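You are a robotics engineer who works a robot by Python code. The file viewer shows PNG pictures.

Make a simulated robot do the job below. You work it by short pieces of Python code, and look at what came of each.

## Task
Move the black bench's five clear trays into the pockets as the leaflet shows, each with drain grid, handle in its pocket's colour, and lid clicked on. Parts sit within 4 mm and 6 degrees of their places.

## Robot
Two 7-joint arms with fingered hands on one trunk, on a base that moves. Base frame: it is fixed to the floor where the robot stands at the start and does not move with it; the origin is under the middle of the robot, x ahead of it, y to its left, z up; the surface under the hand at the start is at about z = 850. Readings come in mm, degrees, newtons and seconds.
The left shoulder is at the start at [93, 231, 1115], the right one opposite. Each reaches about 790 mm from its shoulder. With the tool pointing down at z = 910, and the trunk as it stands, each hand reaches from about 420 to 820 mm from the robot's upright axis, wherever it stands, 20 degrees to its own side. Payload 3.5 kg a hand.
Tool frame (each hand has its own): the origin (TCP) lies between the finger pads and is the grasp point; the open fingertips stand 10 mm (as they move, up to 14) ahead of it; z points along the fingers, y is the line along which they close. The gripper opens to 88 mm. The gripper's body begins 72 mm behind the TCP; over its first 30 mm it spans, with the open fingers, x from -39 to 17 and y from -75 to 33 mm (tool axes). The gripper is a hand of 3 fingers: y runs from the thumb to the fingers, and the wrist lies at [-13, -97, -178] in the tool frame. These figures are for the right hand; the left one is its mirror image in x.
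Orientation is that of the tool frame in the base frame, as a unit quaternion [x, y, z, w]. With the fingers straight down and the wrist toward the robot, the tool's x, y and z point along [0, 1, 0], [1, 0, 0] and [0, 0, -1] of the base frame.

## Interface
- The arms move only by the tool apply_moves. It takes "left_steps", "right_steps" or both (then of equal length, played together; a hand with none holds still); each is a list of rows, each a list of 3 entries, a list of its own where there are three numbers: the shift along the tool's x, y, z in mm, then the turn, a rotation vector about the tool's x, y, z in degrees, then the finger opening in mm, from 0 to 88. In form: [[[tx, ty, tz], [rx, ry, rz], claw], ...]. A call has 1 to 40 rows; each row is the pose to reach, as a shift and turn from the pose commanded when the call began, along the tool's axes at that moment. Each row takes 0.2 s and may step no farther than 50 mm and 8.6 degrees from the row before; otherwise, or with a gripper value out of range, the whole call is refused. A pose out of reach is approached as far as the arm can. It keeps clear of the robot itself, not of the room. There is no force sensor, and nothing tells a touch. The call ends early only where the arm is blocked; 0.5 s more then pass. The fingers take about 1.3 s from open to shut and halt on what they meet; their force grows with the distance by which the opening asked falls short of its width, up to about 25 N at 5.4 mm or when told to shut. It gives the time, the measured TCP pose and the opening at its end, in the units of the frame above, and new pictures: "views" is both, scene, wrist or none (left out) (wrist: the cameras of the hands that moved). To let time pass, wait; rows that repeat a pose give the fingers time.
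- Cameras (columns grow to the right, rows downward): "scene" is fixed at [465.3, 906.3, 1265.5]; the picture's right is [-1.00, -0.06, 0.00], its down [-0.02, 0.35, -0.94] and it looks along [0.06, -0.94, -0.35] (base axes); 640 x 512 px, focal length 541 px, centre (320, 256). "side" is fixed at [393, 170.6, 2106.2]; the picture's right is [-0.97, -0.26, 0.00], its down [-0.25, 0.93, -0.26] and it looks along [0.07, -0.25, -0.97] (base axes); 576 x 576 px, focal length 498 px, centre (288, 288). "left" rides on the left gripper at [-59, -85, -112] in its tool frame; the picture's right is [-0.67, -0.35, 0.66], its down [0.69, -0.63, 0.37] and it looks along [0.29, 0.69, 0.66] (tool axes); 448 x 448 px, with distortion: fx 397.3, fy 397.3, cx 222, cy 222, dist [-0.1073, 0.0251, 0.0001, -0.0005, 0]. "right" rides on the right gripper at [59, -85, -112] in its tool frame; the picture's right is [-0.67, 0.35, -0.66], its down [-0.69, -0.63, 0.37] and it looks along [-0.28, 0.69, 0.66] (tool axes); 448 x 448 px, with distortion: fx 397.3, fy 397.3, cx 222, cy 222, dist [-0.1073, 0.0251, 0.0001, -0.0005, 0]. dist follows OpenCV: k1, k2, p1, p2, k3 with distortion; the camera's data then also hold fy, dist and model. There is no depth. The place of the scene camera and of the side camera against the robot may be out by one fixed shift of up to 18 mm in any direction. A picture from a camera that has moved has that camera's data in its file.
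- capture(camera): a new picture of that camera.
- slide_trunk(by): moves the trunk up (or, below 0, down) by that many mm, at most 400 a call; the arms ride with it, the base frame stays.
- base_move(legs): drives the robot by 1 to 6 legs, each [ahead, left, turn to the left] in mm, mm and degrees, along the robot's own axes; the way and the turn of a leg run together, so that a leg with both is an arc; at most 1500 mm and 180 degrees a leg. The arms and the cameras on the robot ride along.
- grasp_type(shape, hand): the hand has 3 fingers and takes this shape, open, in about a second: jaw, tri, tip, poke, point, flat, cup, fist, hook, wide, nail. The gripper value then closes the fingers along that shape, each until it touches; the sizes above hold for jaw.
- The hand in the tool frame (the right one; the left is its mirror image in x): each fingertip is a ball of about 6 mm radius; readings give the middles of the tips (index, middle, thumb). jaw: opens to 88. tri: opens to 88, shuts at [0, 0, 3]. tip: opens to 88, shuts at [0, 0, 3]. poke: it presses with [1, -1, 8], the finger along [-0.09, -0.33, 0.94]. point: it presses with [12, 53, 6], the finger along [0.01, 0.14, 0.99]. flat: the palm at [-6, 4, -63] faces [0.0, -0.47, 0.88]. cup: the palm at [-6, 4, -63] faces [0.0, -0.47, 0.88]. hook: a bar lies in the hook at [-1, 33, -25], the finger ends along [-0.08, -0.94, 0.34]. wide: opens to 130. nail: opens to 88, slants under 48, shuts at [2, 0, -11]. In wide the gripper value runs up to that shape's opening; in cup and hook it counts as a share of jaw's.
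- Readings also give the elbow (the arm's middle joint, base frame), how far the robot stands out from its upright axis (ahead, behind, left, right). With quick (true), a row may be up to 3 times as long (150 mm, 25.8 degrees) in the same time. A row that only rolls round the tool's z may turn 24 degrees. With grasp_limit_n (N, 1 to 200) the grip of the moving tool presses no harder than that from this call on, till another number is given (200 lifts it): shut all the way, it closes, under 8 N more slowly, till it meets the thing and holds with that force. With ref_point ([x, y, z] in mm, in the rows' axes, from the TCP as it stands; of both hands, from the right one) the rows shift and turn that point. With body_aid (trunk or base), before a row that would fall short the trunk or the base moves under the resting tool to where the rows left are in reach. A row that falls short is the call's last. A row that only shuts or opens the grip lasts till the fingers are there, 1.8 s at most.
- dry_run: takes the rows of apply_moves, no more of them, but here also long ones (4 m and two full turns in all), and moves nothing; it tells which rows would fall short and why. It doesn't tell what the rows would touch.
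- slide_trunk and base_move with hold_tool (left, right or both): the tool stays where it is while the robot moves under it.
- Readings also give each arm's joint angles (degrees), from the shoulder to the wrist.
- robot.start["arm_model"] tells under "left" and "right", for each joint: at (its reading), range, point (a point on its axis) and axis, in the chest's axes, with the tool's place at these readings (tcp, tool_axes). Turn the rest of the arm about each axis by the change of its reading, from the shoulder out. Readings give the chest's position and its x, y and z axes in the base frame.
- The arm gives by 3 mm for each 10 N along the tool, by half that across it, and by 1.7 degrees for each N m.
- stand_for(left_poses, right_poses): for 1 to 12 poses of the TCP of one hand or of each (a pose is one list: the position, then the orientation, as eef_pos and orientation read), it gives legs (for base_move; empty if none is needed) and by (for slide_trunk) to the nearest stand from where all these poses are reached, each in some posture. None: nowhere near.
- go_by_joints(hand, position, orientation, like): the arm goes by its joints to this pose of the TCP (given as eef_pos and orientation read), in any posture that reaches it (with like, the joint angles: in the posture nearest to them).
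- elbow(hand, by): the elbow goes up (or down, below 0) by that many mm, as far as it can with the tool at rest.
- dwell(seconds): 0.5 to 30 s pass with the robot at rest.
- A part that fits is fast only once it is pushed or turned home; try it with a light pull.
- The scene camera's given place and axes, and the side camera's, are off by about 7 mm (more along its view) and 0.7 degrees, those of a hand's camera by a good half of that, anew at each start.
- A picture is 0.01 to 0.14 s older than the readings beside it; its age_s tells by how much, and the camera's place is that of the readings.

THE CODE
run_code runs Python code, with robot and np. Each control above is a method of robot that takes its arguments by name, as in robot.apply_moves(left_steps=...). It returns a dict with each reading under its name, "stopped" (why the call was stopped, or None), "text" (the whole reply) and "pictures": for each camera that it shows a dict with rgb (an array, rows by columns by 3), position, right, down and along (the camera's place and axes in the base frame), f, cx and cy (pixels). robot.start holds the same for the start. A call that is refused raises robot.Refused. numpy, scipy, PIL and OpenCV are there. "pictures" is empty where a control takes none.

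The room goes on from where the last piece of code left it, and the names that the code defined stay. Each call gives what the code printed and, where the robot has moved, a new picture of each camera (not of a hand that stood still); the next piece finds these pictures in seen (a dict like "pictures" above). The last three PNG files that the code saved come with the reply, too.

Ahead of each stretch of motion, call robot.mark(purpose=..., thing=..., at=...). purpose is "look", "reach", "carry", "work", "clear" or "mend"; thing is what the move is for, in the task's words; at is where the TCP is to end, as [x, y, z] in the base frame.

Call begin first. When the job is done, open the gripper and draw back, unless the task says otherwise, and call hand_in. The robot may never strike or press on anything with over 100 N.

Request:
begin()

```text
The code runs in /workdir/runs/start0.
clock: 0.0
left_eef_pos: [446.9, 117.1, 1172.7]
left_orientation: [0.707, 0.707, 0.0, -0.001]
left_finger_gap: 87.6
left_shape: jaw
left_fingertips: [[-6.0, 48.5, 1.6], [8.6, 50.2, 3.8], [-0.6, -50.6, 1.3]]
left_joint angles: [129.2, 69.0, -68.7, 115.7, 132.9, -115.6, 115.0]
left_elbow: [284.1, 398.8, 1277.7]
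right_eef_pos: [437.2, -246.9, 1187.0]
right_orientation: [0.707, 0.707, -0.001, -0.002]
right_finger_gap: 87.8
right_shape: jaw
right_fingertips: [[4.9, 49.2, 1.8], [-9.4, 49.6, 3.5], [0.0, -49.6, 1.5]]
right_joint angles: [111.7, 88.7, -49.5, 117.5, -125.1, 121.3, -164.2]
right_elbow: [221.9, -480.0, 1226.0]
trunk travel left (down, up): [-175.0, 280.0]
robot x, y, heading: [0.9, -2.2, -0.1]
stands out: [510.0, 230.0, 461.0, 548.0]
chest position: [35.6, -0.3, 1095.5]
chest axes: [[0.9781, 0.0001, -0.208], [0.0, 1.0, 0.0005], [0.208, -0.0005, 0.9781]]
at 0 s; pictures: scene, right, left, side
```

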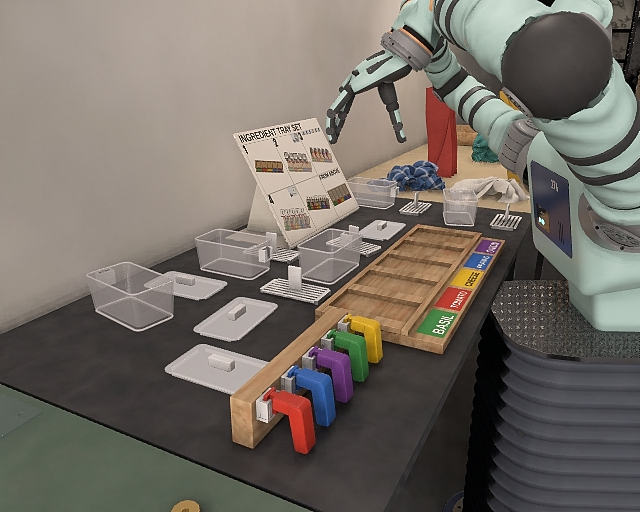

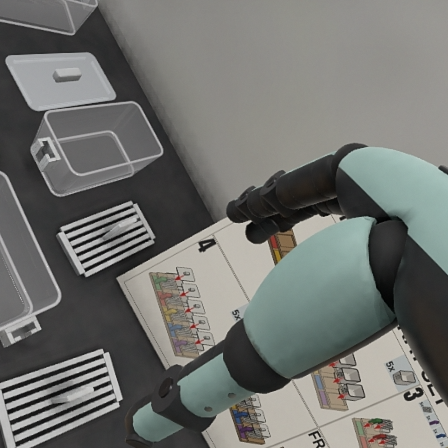

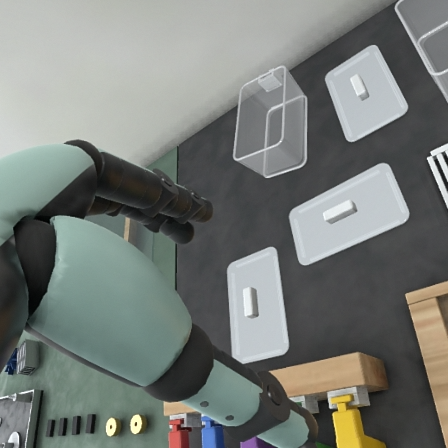

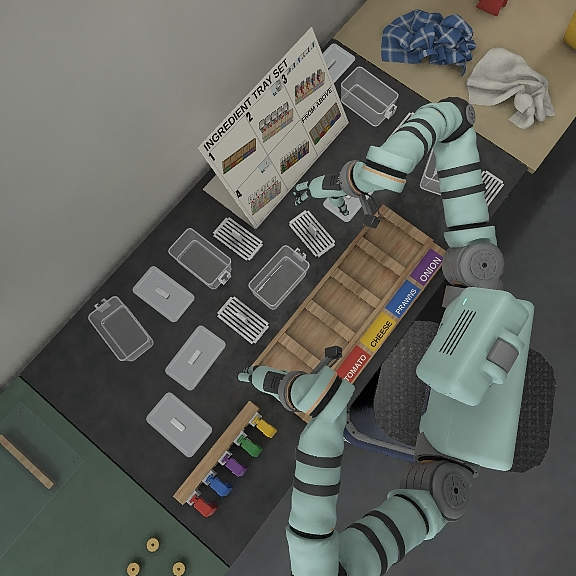

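```python
import numpy as np, cv2, os
from PIL import Image
print(robot.start.keys())
P0=robot.start['pictures']
for k,v in P0.items():
    print(k,{kk:(vv if kk!='rgb' else vv.shape) for kk,vv in v.items()})
print(robot.start['arm_model'])
print(robot.start['text'])
def crop(p,box,s,name):
    im=p['rgb'] if isinstance(p,dict) else p
    x0,y0,x1,y1=box
    c=im[y0:y1,x0:x1]
    c=cv2.resize(c,None,fx=s,fy=s,interpolation=cv2.INTER_CUBIC)
    Image.fromarray(c).save(name)
crop(P0['side'],(185,15,365,235),5,'a.png')
crop(P0['scene'],(220,105,380,260),6,'b.png')
crop(P0['right'],(100,200,448,448),3,'c.png')
print(os.getcwd(),os.listdir('.'))
```

```text
dict_keys(['stopped', 'text', 'clock', 'left_eef_pos', 'left_orientation', 'left_finger_gap', 'left_shape', 'left_fingertips', 'left_joint angles', 'left_elbow', 'right_eef_pos', 'right_orientation', 'right_finger_gap', 'right_shape', 'right_fingertips', 'right_joint angles', 'right_elbow', 'trunk travel left (down, up)', 'robot x, y, heading', 'stands out', 'chest position', 'chest axes', 'pictures', 'arm_model'])
scene {'position': array([ 465.3,  906.3, 1265.5]), 'right': array([-0.998, -0.064,  0.   ]), 'down': array([-0.0222,  0.3457, -0.9381]), 'along': array([ 0.06  , -0.9362, -0.3464]), 'f': 540.6, 'cx': 320.0, 'cy': 256.0, 'age_s': 0.07, 'rgb': (512, 640, 3)}
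right {'position': array([ 352.6, -188.5, 1299.6]), 'right': array([ 0.3495, -0.6705,  0.6544]), 'down': array([-0.6295, -0.6854, -0.366 ]), 'along': array([ 0.6939, -0.284 , -0.6617]), 'f': 397.3, 'cx': 222.0, 'cy': 222.0, 'fy': 397.3, 'dist': array([-1.073e-01,  2.510e-02,  1.000e-04, -5.000e-04,  0.000e+00]), 'model': 'radial', 'age_s': 0.017, 'rgb': (448, 448, 3)}
left {'position': array([ 360.7,   56.5, 1284.7]), 'right': array([-0.3489, -0.6702, -0.6551]), 'down': array([-0.6307,  0.6849, -0.3648]), 'along': array([ 0.6932,  0.2859, -0.6617]), 'f': 397.3, 'cx': 222.0, 'cy': 222.0, 'fy': 397.3, 'dist': array([-1.073e-01,  2.510e-02,  1.000e-04, -5.000e-04,  0.000e+00]), 'model': 'radial', 'age_s': 0.027, 'rgb': (448, 448, 3)}
side {'position': array([ 393. ,  170.6, 2106.2]), 'right': array([-0.9655, -0.2603,  0.    ]), 'down': array([-0.2514,  0.9326, -0.2589]), 'along': array([ 0.0674, -0.2499, -0.9659]), 'f': 497.7, 'cx': 288.0, 'cy': 288.0, 'age_s': 0.066, 'rgb': (576, 576, 3)}
{'left': {'at': [129.17, 69.03, -68.69, 115.73, 132.85, -115.64, 115.02], 'range': [[-66.0, 170.0], [-23.0, 147.0], [-147.0, 147.0], [2.0, 144.0], [-164.0, 164.0], [-164.0, 164.0], [-172.0, 172.0]], 'point': [[36.3, 173.5, 0.6], [51.6, 231.3, 31.6], [94.7, 288.8, 86.4], [205.0, 400.7, 229.9], [230.4, 318.9, 273.1], [249.1, 130.4, 317.0], [290.7, 130.4, 281.0]], 'axis': [[0.0009, -0.9555, -0.2951], [-0.634, -0.2287, 0.7388], [-0.4771, -0.6362, -0.6064], [0.8118, -0.0547, -0.5813], [-0.0961, 0.9695, -0.2255], [-0.8918, 0.3655, -0.2668], [-0.7563, 0.0006, 0.6542]], 'slides': [False, False, False, False, False, False, False], 'tcp': [381.2, 117.6, 163.5], 'tool_axes': [[-0.0004, 1.0, -0.0013], [0.9776, 0.0007, 0.2103], [0.2103, -0.0012, -0.9776]]}, 'right': {'at': [111.72, 88.72, -49.46, 117.52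, -125.1, 121.3, -164.2], 'range': [[-66.0, 170.0], [-23.0, 147.0], [-147.0, 147.0], [2.0, 144.0], [-164.0, 164.0], [-164.0, 164.0], [-172.0, 172.0]], 'point': [[36.3, -172.5, 0.7], [54.7, -231.8, 26.9], [81.1, -310.5, 62.5], [155.2, -480.1, 167.4], [190.6, -419.5, 232.8], [237.9, -257.2, 328.8], [279.5, -257.2, 292.8]], 'axis': [[-0.001, -0.9552, 0.296], [0.3728, -0.275, -0.8862], [0.2929, -0.8714, 0.3936], [-0.8556, -0.0552, 0.5147], [0.2431, 0.835, 0.4936], [0.2239, 0.833, -0.506], [0.7562, -0.0003, -0.6543]], 'slides': [False, False, False, False, False, False, False], 'tcp': [370.0, -244.6, 175.3], 'tool_axes': [[-0.0001, 1.0, -0.0006], [0.9777, 0.0002, 0.2102], [0.2102, -0.0005, -0.9777]]}}
clock: 0.0
left_eef_pos: [446.9, 117.1, 1172.7]
left_orientation: [0.707, 0.707, 0.0, -0.001]
left_finger_gap: 87.6
left_shape: jaw
left_fingertips: [[-6.0, 48.5, 1.6], [8.6, 50.2, 3.8], [-0.6, -50.6, 1.3]]
left_joint angles: [129.2, 69.0, -68.7, 115.7, 132.9, -115.6, 115.0]
left_elbow: [284.1, 398.8, 1277.7]
right_eef_pos: [437.2, -246.9, 1187.0]
right_orientation: [0.707, 0.707, -0.001, -0.002]
right_finger_gap: 87.8
right_shape: jaw
right_fingertips: [[4.9, 49.2, 1.8], [-9.4, 49.6, 3.5], [0.0, -49.6, 1.5]]
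right_joint angles: [111.7, 88.7, -49.5, 117.5, -125.1, 121.3, -164.2]
right_elbow: [221.9, -480.0, 1226.0]
trunk travel left (down, up): [-175.0, 280.0]
robot x, y, heading: [0.9, -2.2, -0.1]
stands out: [510.0, 230.0, 461.0, 548.0]
chest position: [35.6, -0.3, 1095.5]
chest axes: [[0.9781, 0.0001, -0.208], [0.0, 1.0, 0.0005], [0.208, -0.0005, 0.9781]]
/workdir/runs/start0 ['now.json', '.link', '.new', 'a.png', '.mark', 'c.png', '.shown', 'printed.txt', 'pics', 'b.png']
at 0 s; pictures: a.png, b.png, c.png
```

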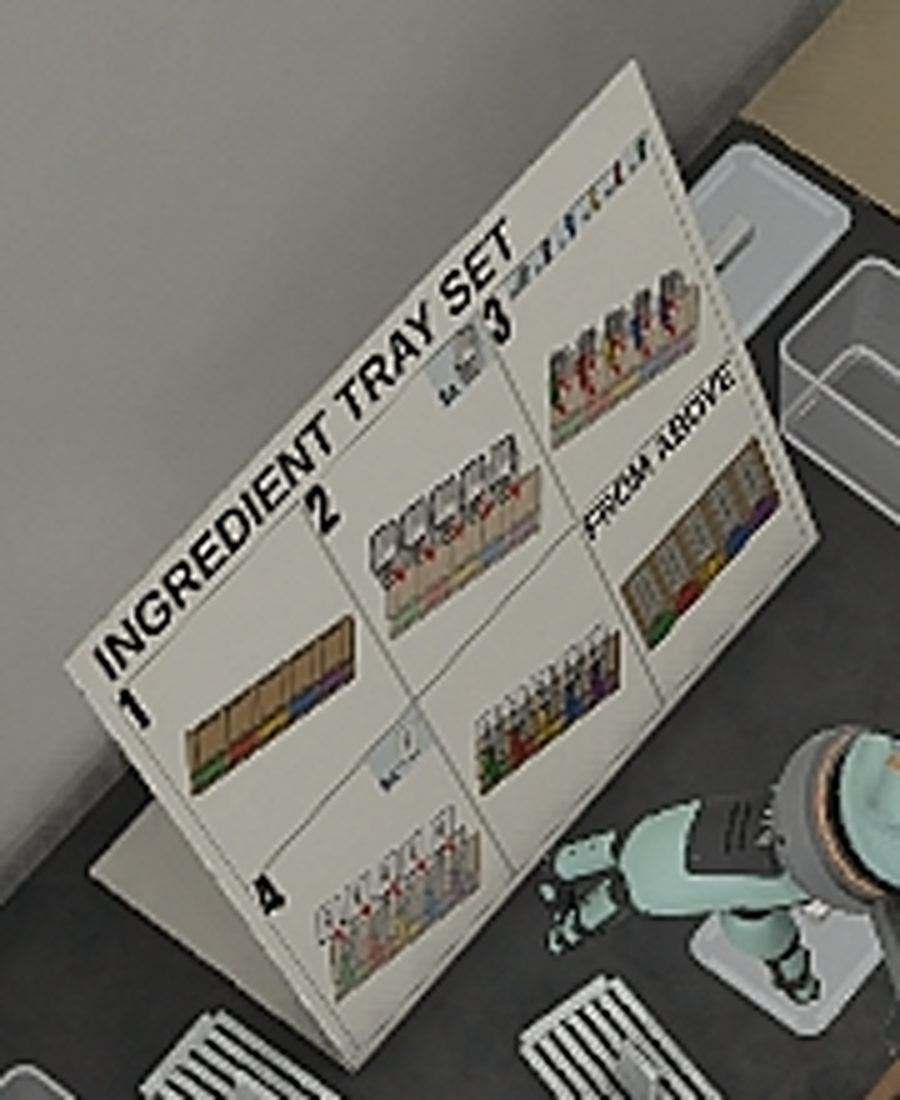

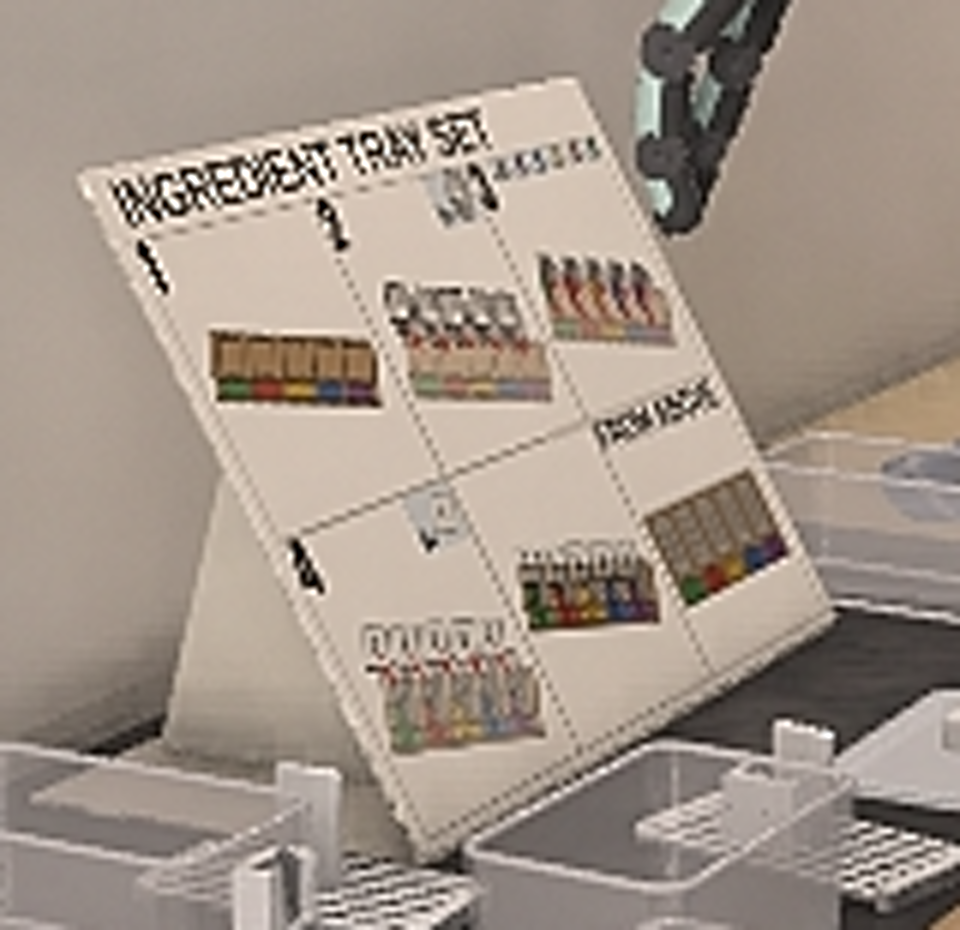

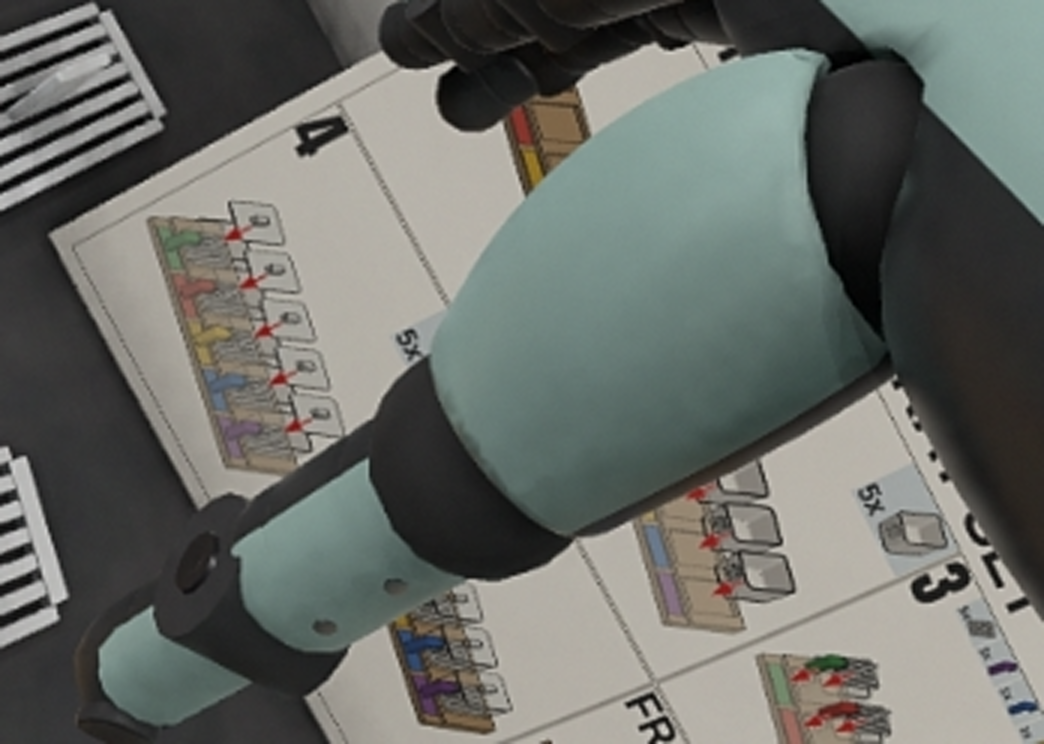

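```python
crop(P0['scene'],(210,290,410,470),5,'a.png')
crop(P0['scene'],(70,200,400,400),4,'b.png')
crop(P0['scene'],(330,160,540,370),5,'c.png')
```

```text
at 0 s; pictures: a.png, b.png, c.png
```

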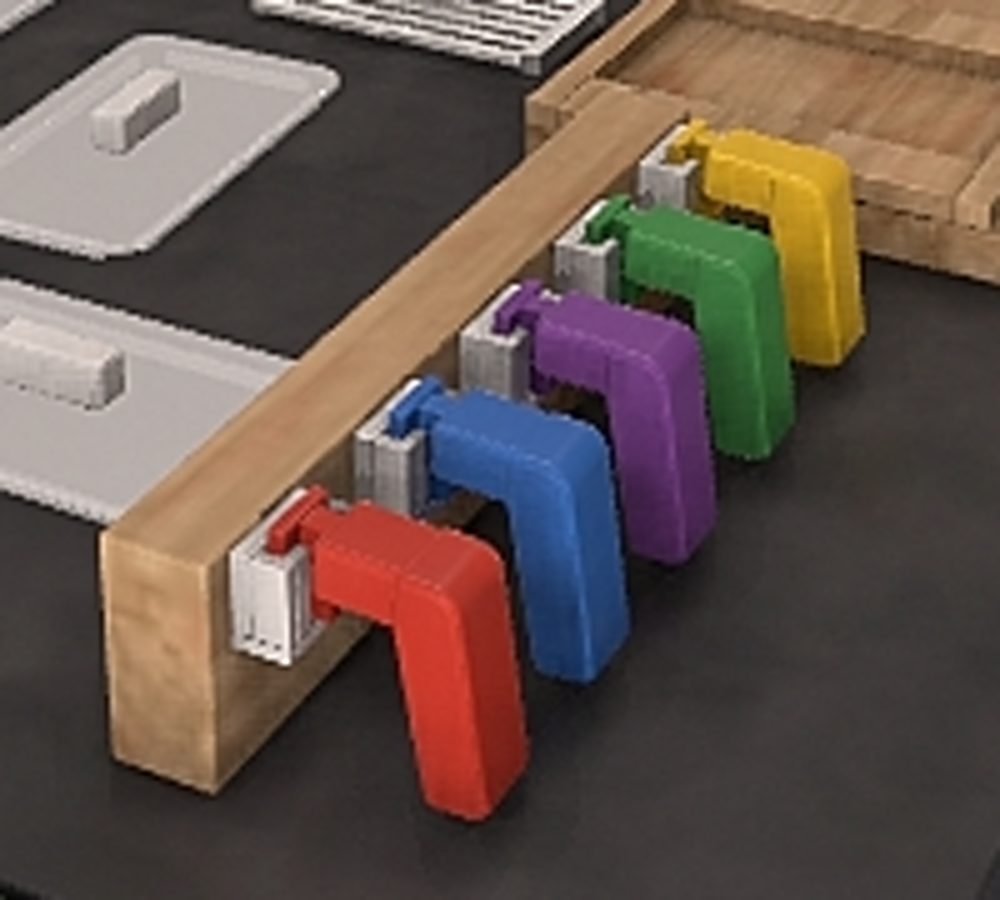

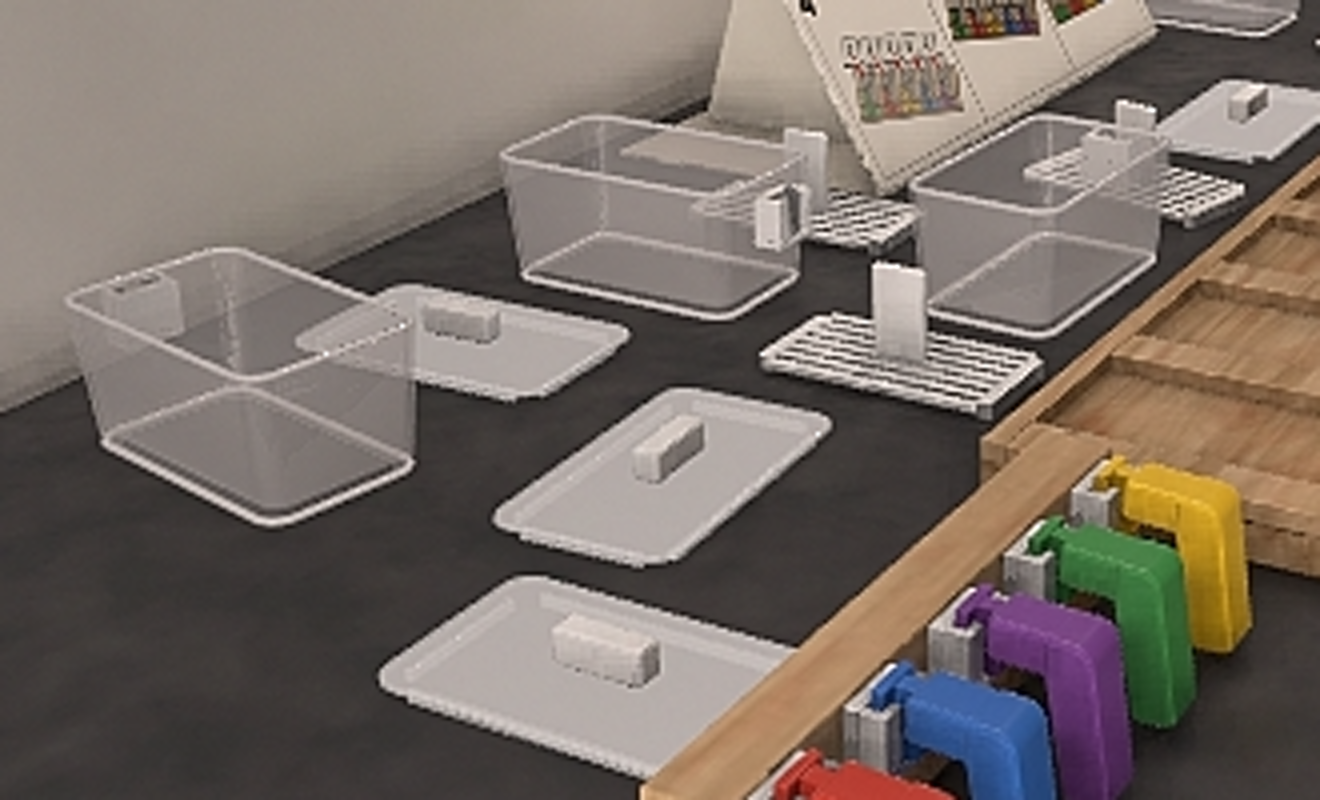

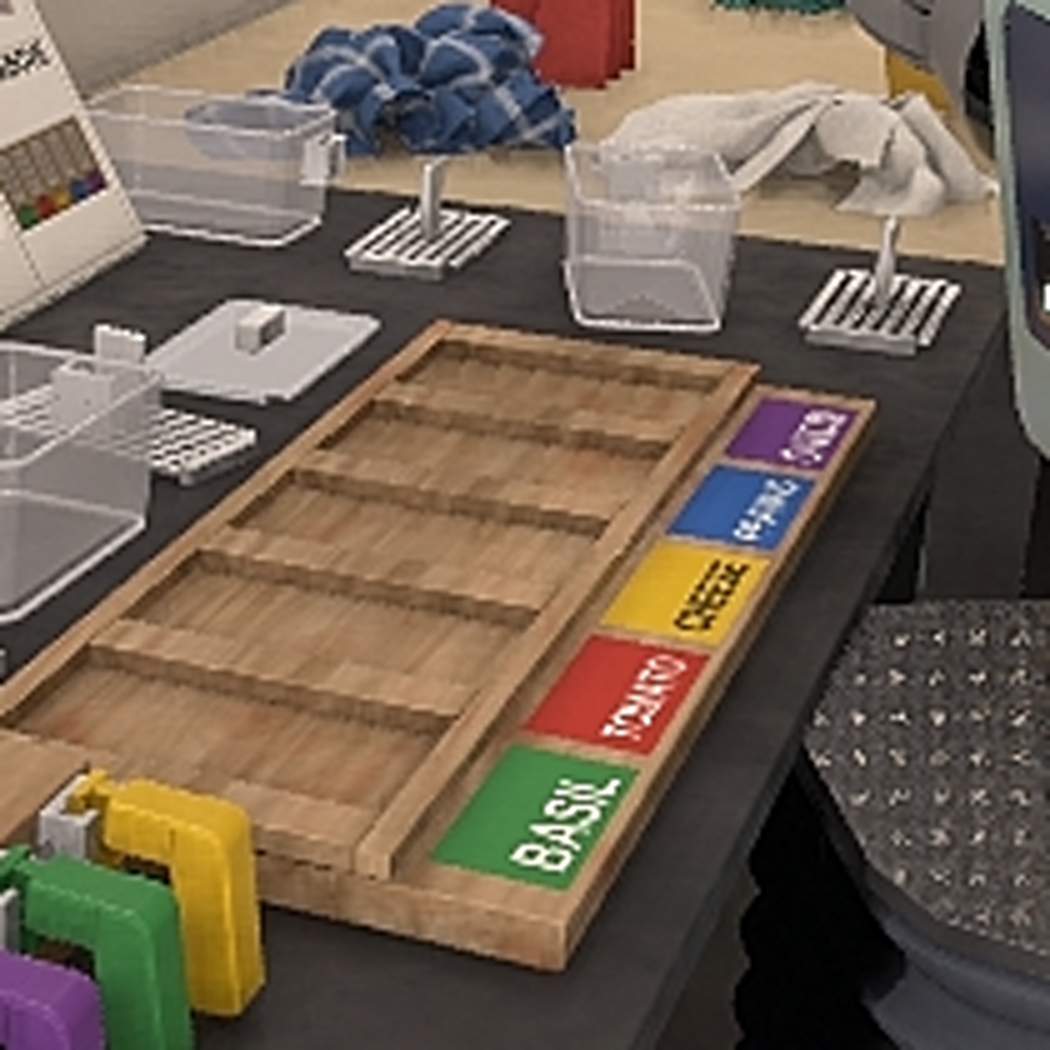

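```python
crop(P0['right'],(0,0,224,448),3,'a.png')
crop(P0['left'],(150,0,448,448),3,'b.png')
crop(P0['side'],(70,190,350,530),4,'c.png')
```

```text
at 0 s; pictures: a.png, b.png, c.png
```

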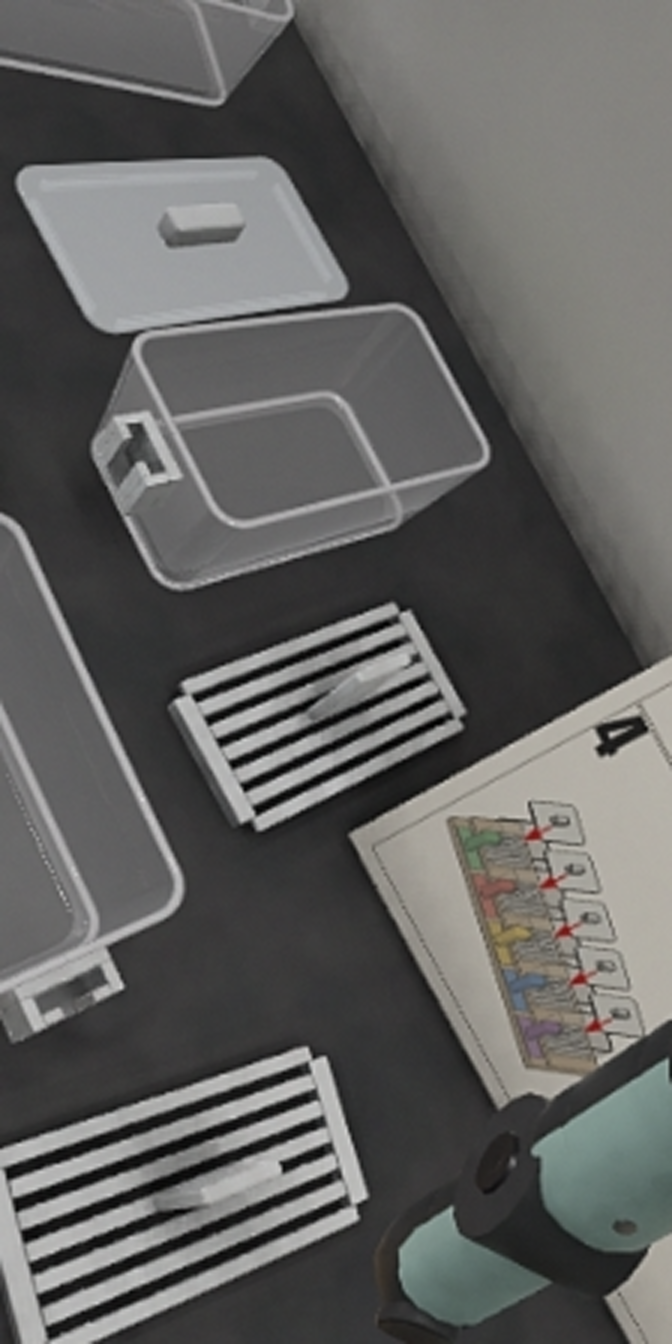

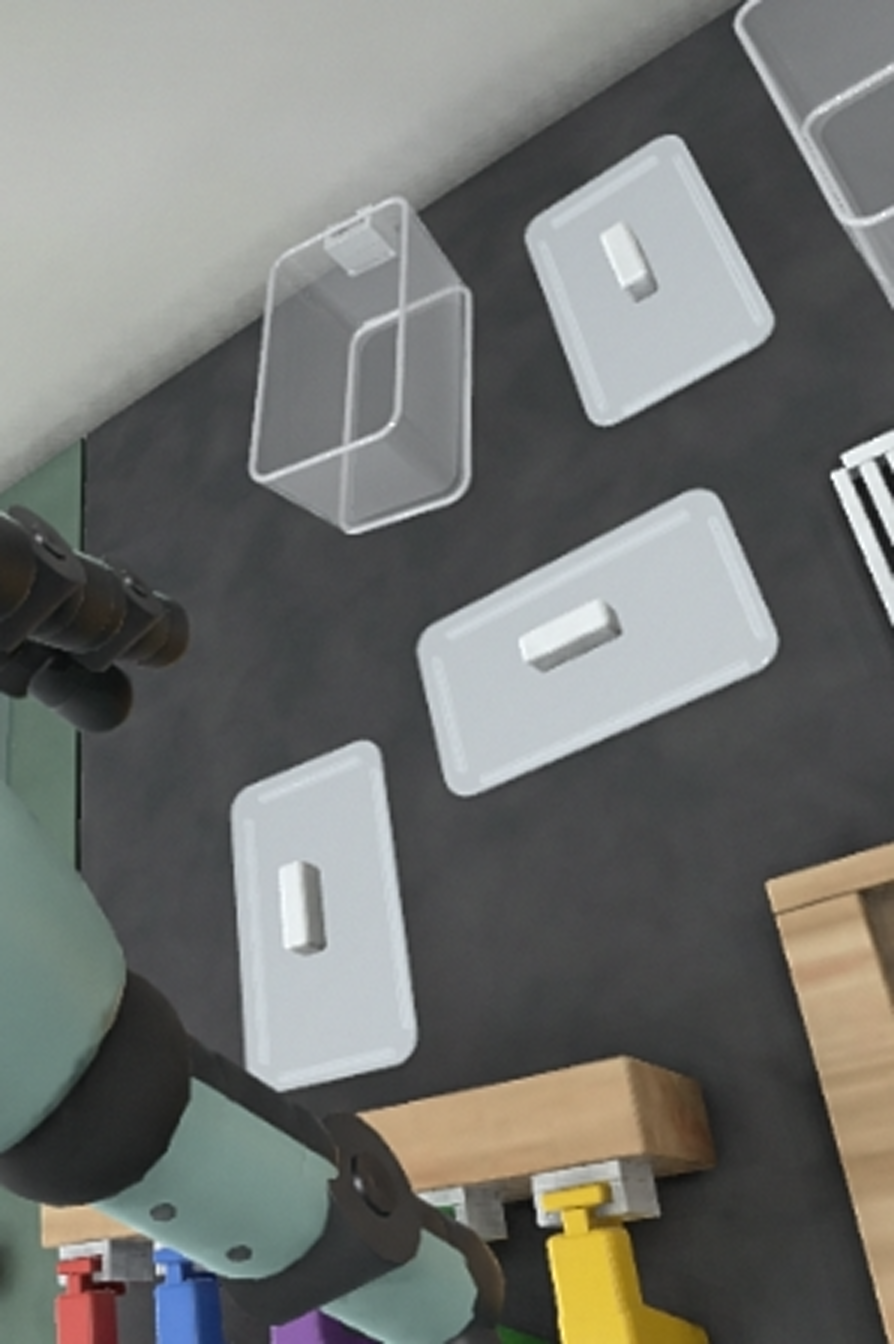

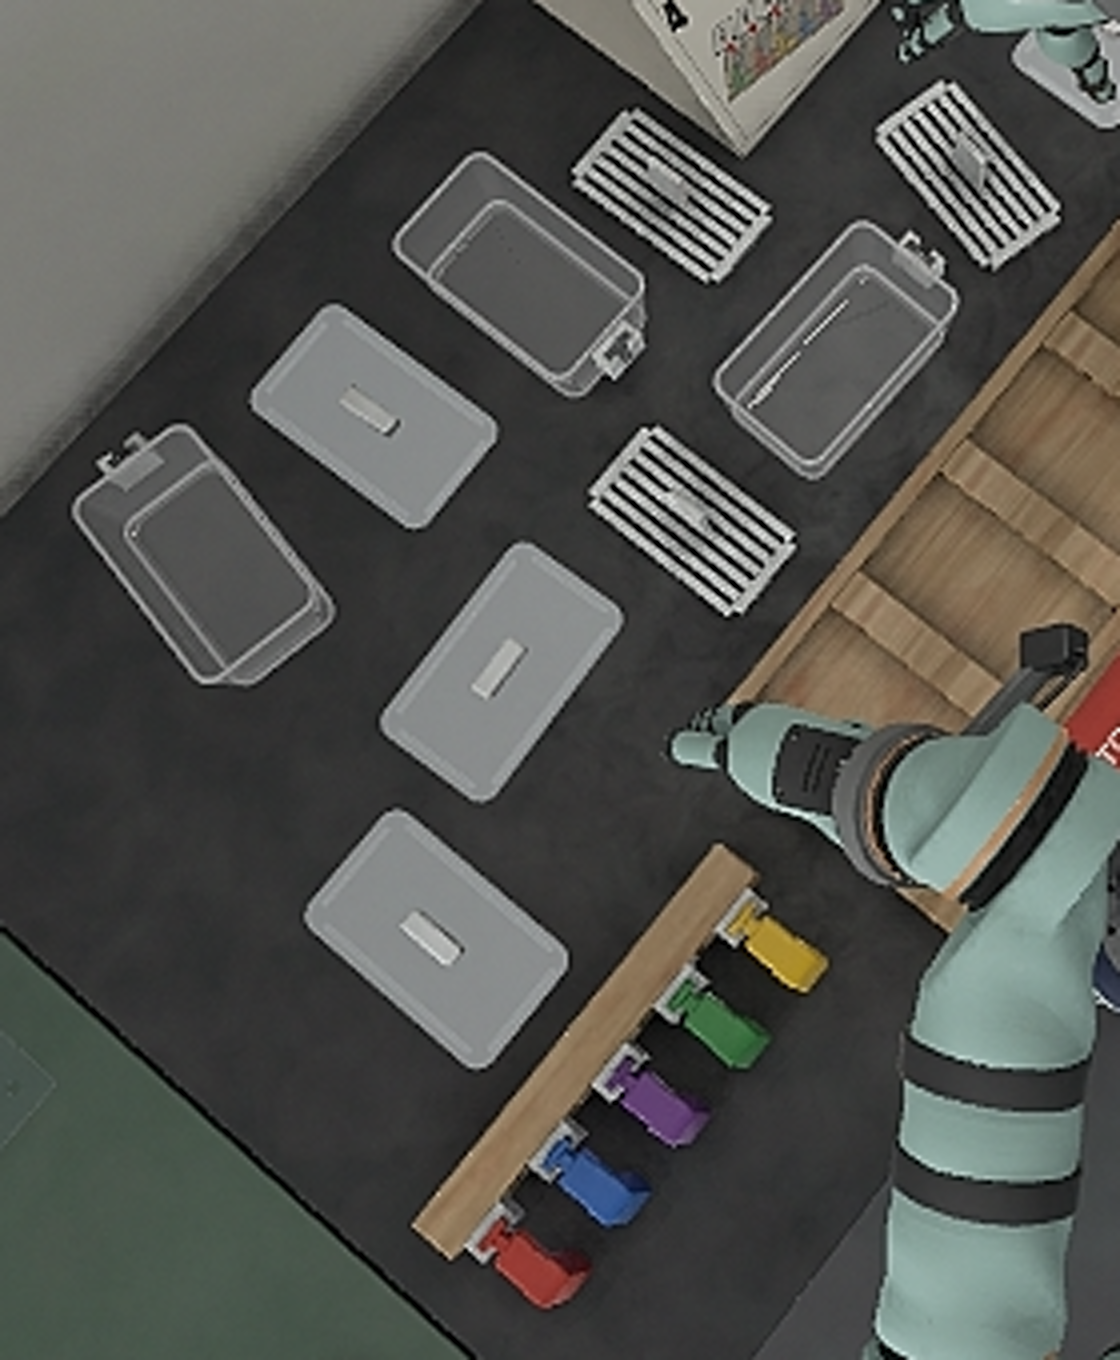

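```python
lib = r'''
import numpy as np, cv2, pickle
from PIL import Image
from scipy.spatial.transform import Rotation as Rot
from scipy.optimize import least_squares
def camR(p):
    R=np.array([p['right'],p['down'],p['along']],float)
    u,s,vt=np.linalg.svd(R); return u@vt   # rows: cam axes in base
def proj(p,X):
    X=np.asarray(X,float); sh=X.shape[:-1]; X=X.reshape(-1,3)
    c=(X-np.asarray(p['position']))@camR(p).T
    x=c[:,0]/c[:,2]; y=c[:,1]/c[:,2]
    if 'dist' in p:
        k1,k2,p1,p2,k3=p['dist']; r2=x*x+y*y
        r2c=np.minimum(r2,2.0)
        d=1+k1*r2c+k2*r2c*r2c
        x,y=x*d+2*p1*x*y+p2*(r2+2*x*x), y*d+p1*(r2+2*y*y)+2*p2*x*y
    uv=np.stack([p['f']*x+p['cx'],p.get('fy',p['f'])*y+p['cy']],-1)
    uv[c[:,2]<=1]=-1e4
    return uv.reshape(sh+(2,))
def ray(p,uv):
    uv=np.asarray(uv,float); sh=uv.shape[:-1]; uv=uv.reshape(-1,2)
    xd=(uv[:,0]-p['cx'])/p['f']; yd=(uv[:,1]-p['cy'])/p.get('fy',p['f'])
    x,y=xd.copy(),yd.copy()
    if 'dist' in p:
        k1,k2,p1,p2,k3=p['dist']
        for i in range(20):
            r2=x*x+y*y; d=1+k1*r2+k2*r2*r2
            x=(xd-2*p1*x*y-p2*(r2+2*x*x))/d; y=(yd-p1*(r2+2*y*y)-2*p2*x*y)/d
    d=np.stack([x,y,np.ones_like(x)],-1)@camR(p)
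    d/=np.linalg.norm(d,axis=-1,keepdims=True)
    return d.reshape(sh+(3,))
def onz(p,uv,z):
    d=ray(p,uv); o=np.asarray(p['position'])
    t=(z-o[2])/d[...,2]; return o+d*t[...,None]
def tri(obs):
    A=np.zeros((3,3)); b=np.zeros(3)
    for p,uv in obs:
        d=ray(p,uv); M=np.eye(3)-np.outer(d,d); A+=M; b+=M@np.asarray(p['position'])
    X=np.linalg.solve(A,b)
    return X,[np.round(proj(p,X)-np.array(uv),1) for p,uv in obs]
def crop(p,box,s,name=None,grid=0):
    im=p['rgb'] if isinstance(p,dict) else p
    x0,y0,x1,y1=box
    c=cv2.resize(np.ascontiguousarray(im[y0:y1,x0:x1]),None,fx=s,fy=s,interpolation=cv2.INTER_CUBIC)
    if grid:
        for x in range((x0+grid-1)//grid*grid,x1,grid):
            u=int((x-x0+.5)*s); cv2.line(c,(u,0),(u,8),(255,255,0),1); cv2.putText(c,str(x),(u-12,20),0,0.4,(255,255,0),1)
        for y in range((y0+grid-1)//grid*grid,y1,grid):
            v=int((y-y0+.5)*s); cv2.line(c,(0,v),(8,v),(255,255,0),1); cv2.putText(c,str(y),(10,v+4),0,0.4,(255,255,0),1)
    if name: Image.fromarray(c).save(name)
    return c
def save(c,name): Image.fromarray(np.ascontiguousarray(c)).save(name)
'''
open('lib.py','w').write(lib); exec(lib)
def ortho(p,z,xr,yr,s,ang=0,org=(0,0),step=50):
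    # picture: up = +u, left = +v ; (u,v) frame turned by ang about org
    us=np.arange(xr[1],xr[0],-1/s); vs=np.arange(yr[1],yr[0],-1/s)
    U,V=np.meshgrid(us,vs,indexing='ij'); c,sn=np.cos(np.radians(ang)),np.sin(np.radians(ang))
    X=np.stack([org[0]+c*U-sn*V,org[1]+sn*U+c*V,np.full_like(U,z)],-1)
    uv=proj(p,X).astype(np.float32)
    im=cv2.remap(p['rgb'],uv[...,0],uv[...,1],cv2.INTER_CUBIC)
    if step:
      for u in range(int(np.ceil(xr[0]/step)*step),int(xr[1]),step):
        r=int(round((xr[1]-u)*s)); cv2.line(im,(0,r),(10,r),(255,255,0),1); cv2.putText(im,str(u),(12,r+4),0,0.4,(255,255,0),1)
      for v in range(int(np.ceil(yr[0]/step)*step),int(yr[1]),step):
        r=int(round((yr[1]-v)*s)); cv2.line(im,(r,0),(r,10),(255,255,0),1); cv2.putText(im,str(v),(r-14,22),0,0.4,(255,255,0),1)
    return im
save(ortho(P0['side'],850,(-150,1200),(-1000,650),0.8,step=100),'a.png')
save(ortho(P0['scene'],850,(-150,1200),(-1000,650),0.8,step=100),'b.png')
a=ortho(P0['left'],850,(-150,1200),(-1000,650),0.8,step=100); b=ortho(P0['right'],850,(-150,1200),(-1000,650),0.8,step=100)
save((a//2+b//2),'c.png')
```

```text
at 0 s; pictures: a.png, b.png, c.png
```

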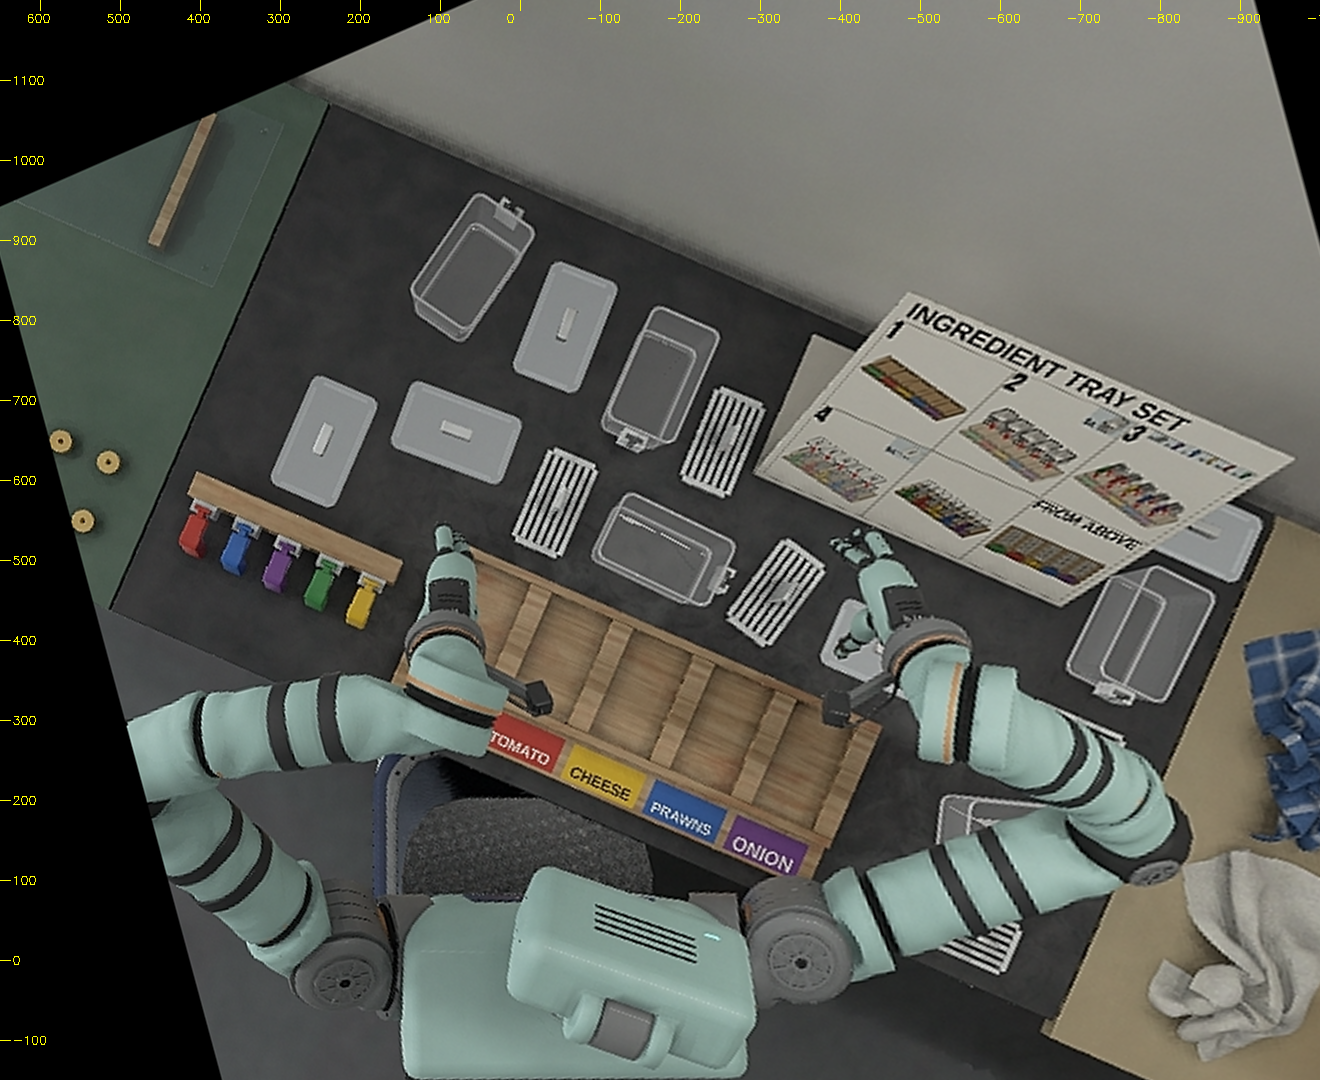

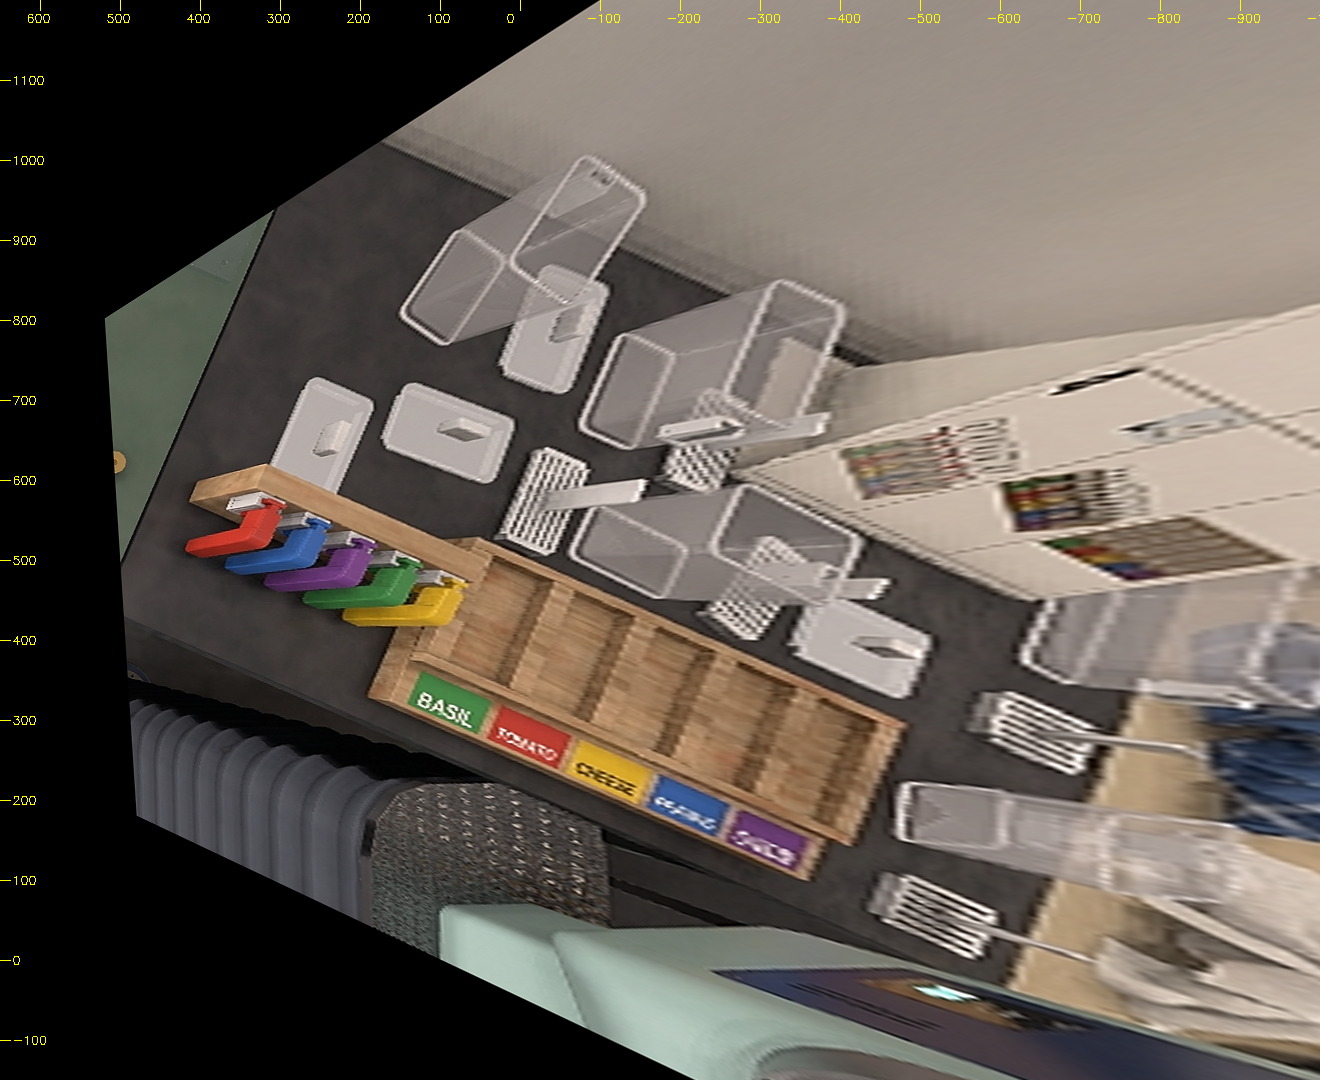

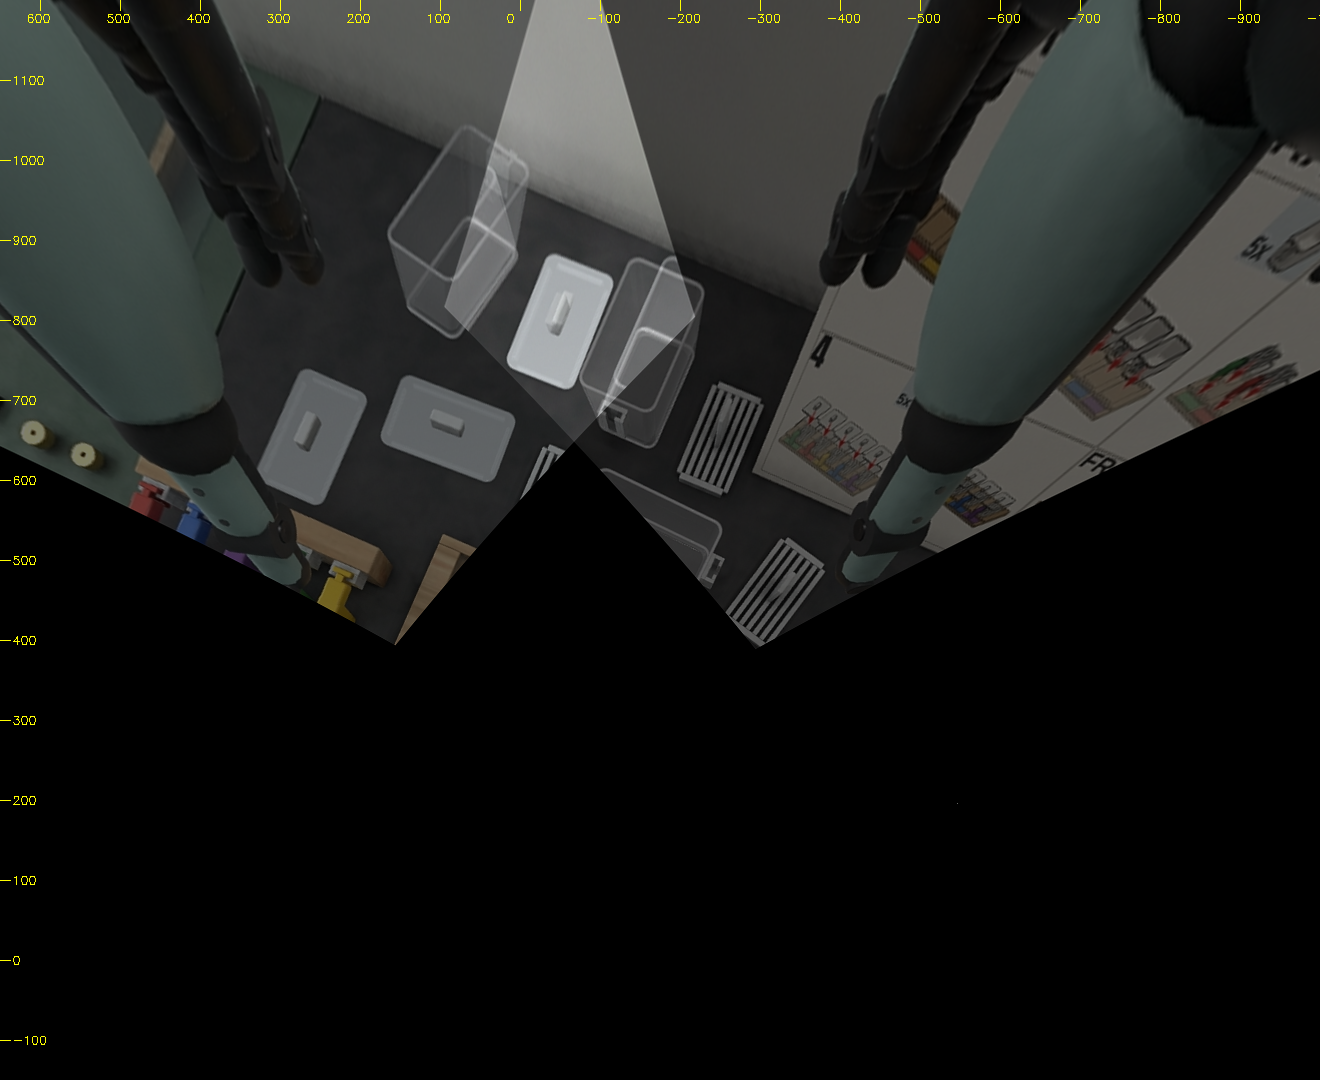

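```python
save(ortho(P0['side'],850,(180,930),(-720,700),1.1,ang=-23.5,step=50),'a.png')
save(ortho(P0['scene'],850,(180,930),(-720,700),1.1,ang=-23.5,step=50),'b.png')
print(os.listdir('pics'))
help(robot)
```

```text
['001_scene.png', '001_right.png', '000_scene.png', '000_left.json', '001_right.json', '000_left.png', '000_scene.json', '001_side.png', '001_side.json', '000_right.png', '001_left.png', '001_left.json', '000_side.json', '001_scene.json', '000_right.json', '000_side.png']
Help on Robot in module __main__ object:

class Robot(builtins.object)
 |  Methods defined here:
 |
 |  __getattr__(self, name)
 |
 |  __init__(self)
 |      Initialize self.  See help(type(self)) for accurate signature.
 |
 |  ----------------------------------------------------------------------
 |  Data descriptors defined here:
 |
 |  __dict__
 |      dictionary for instance variables
 |
 |  __weakref__
 |      list of weak references to the object
 |
 |  ----------------------------------------------------------------------
 |  Data and other attributes defined here:
 |
 |  Refused = <class '__main__.Refused'>
at 0 s; pictures: a.png, b.png
```

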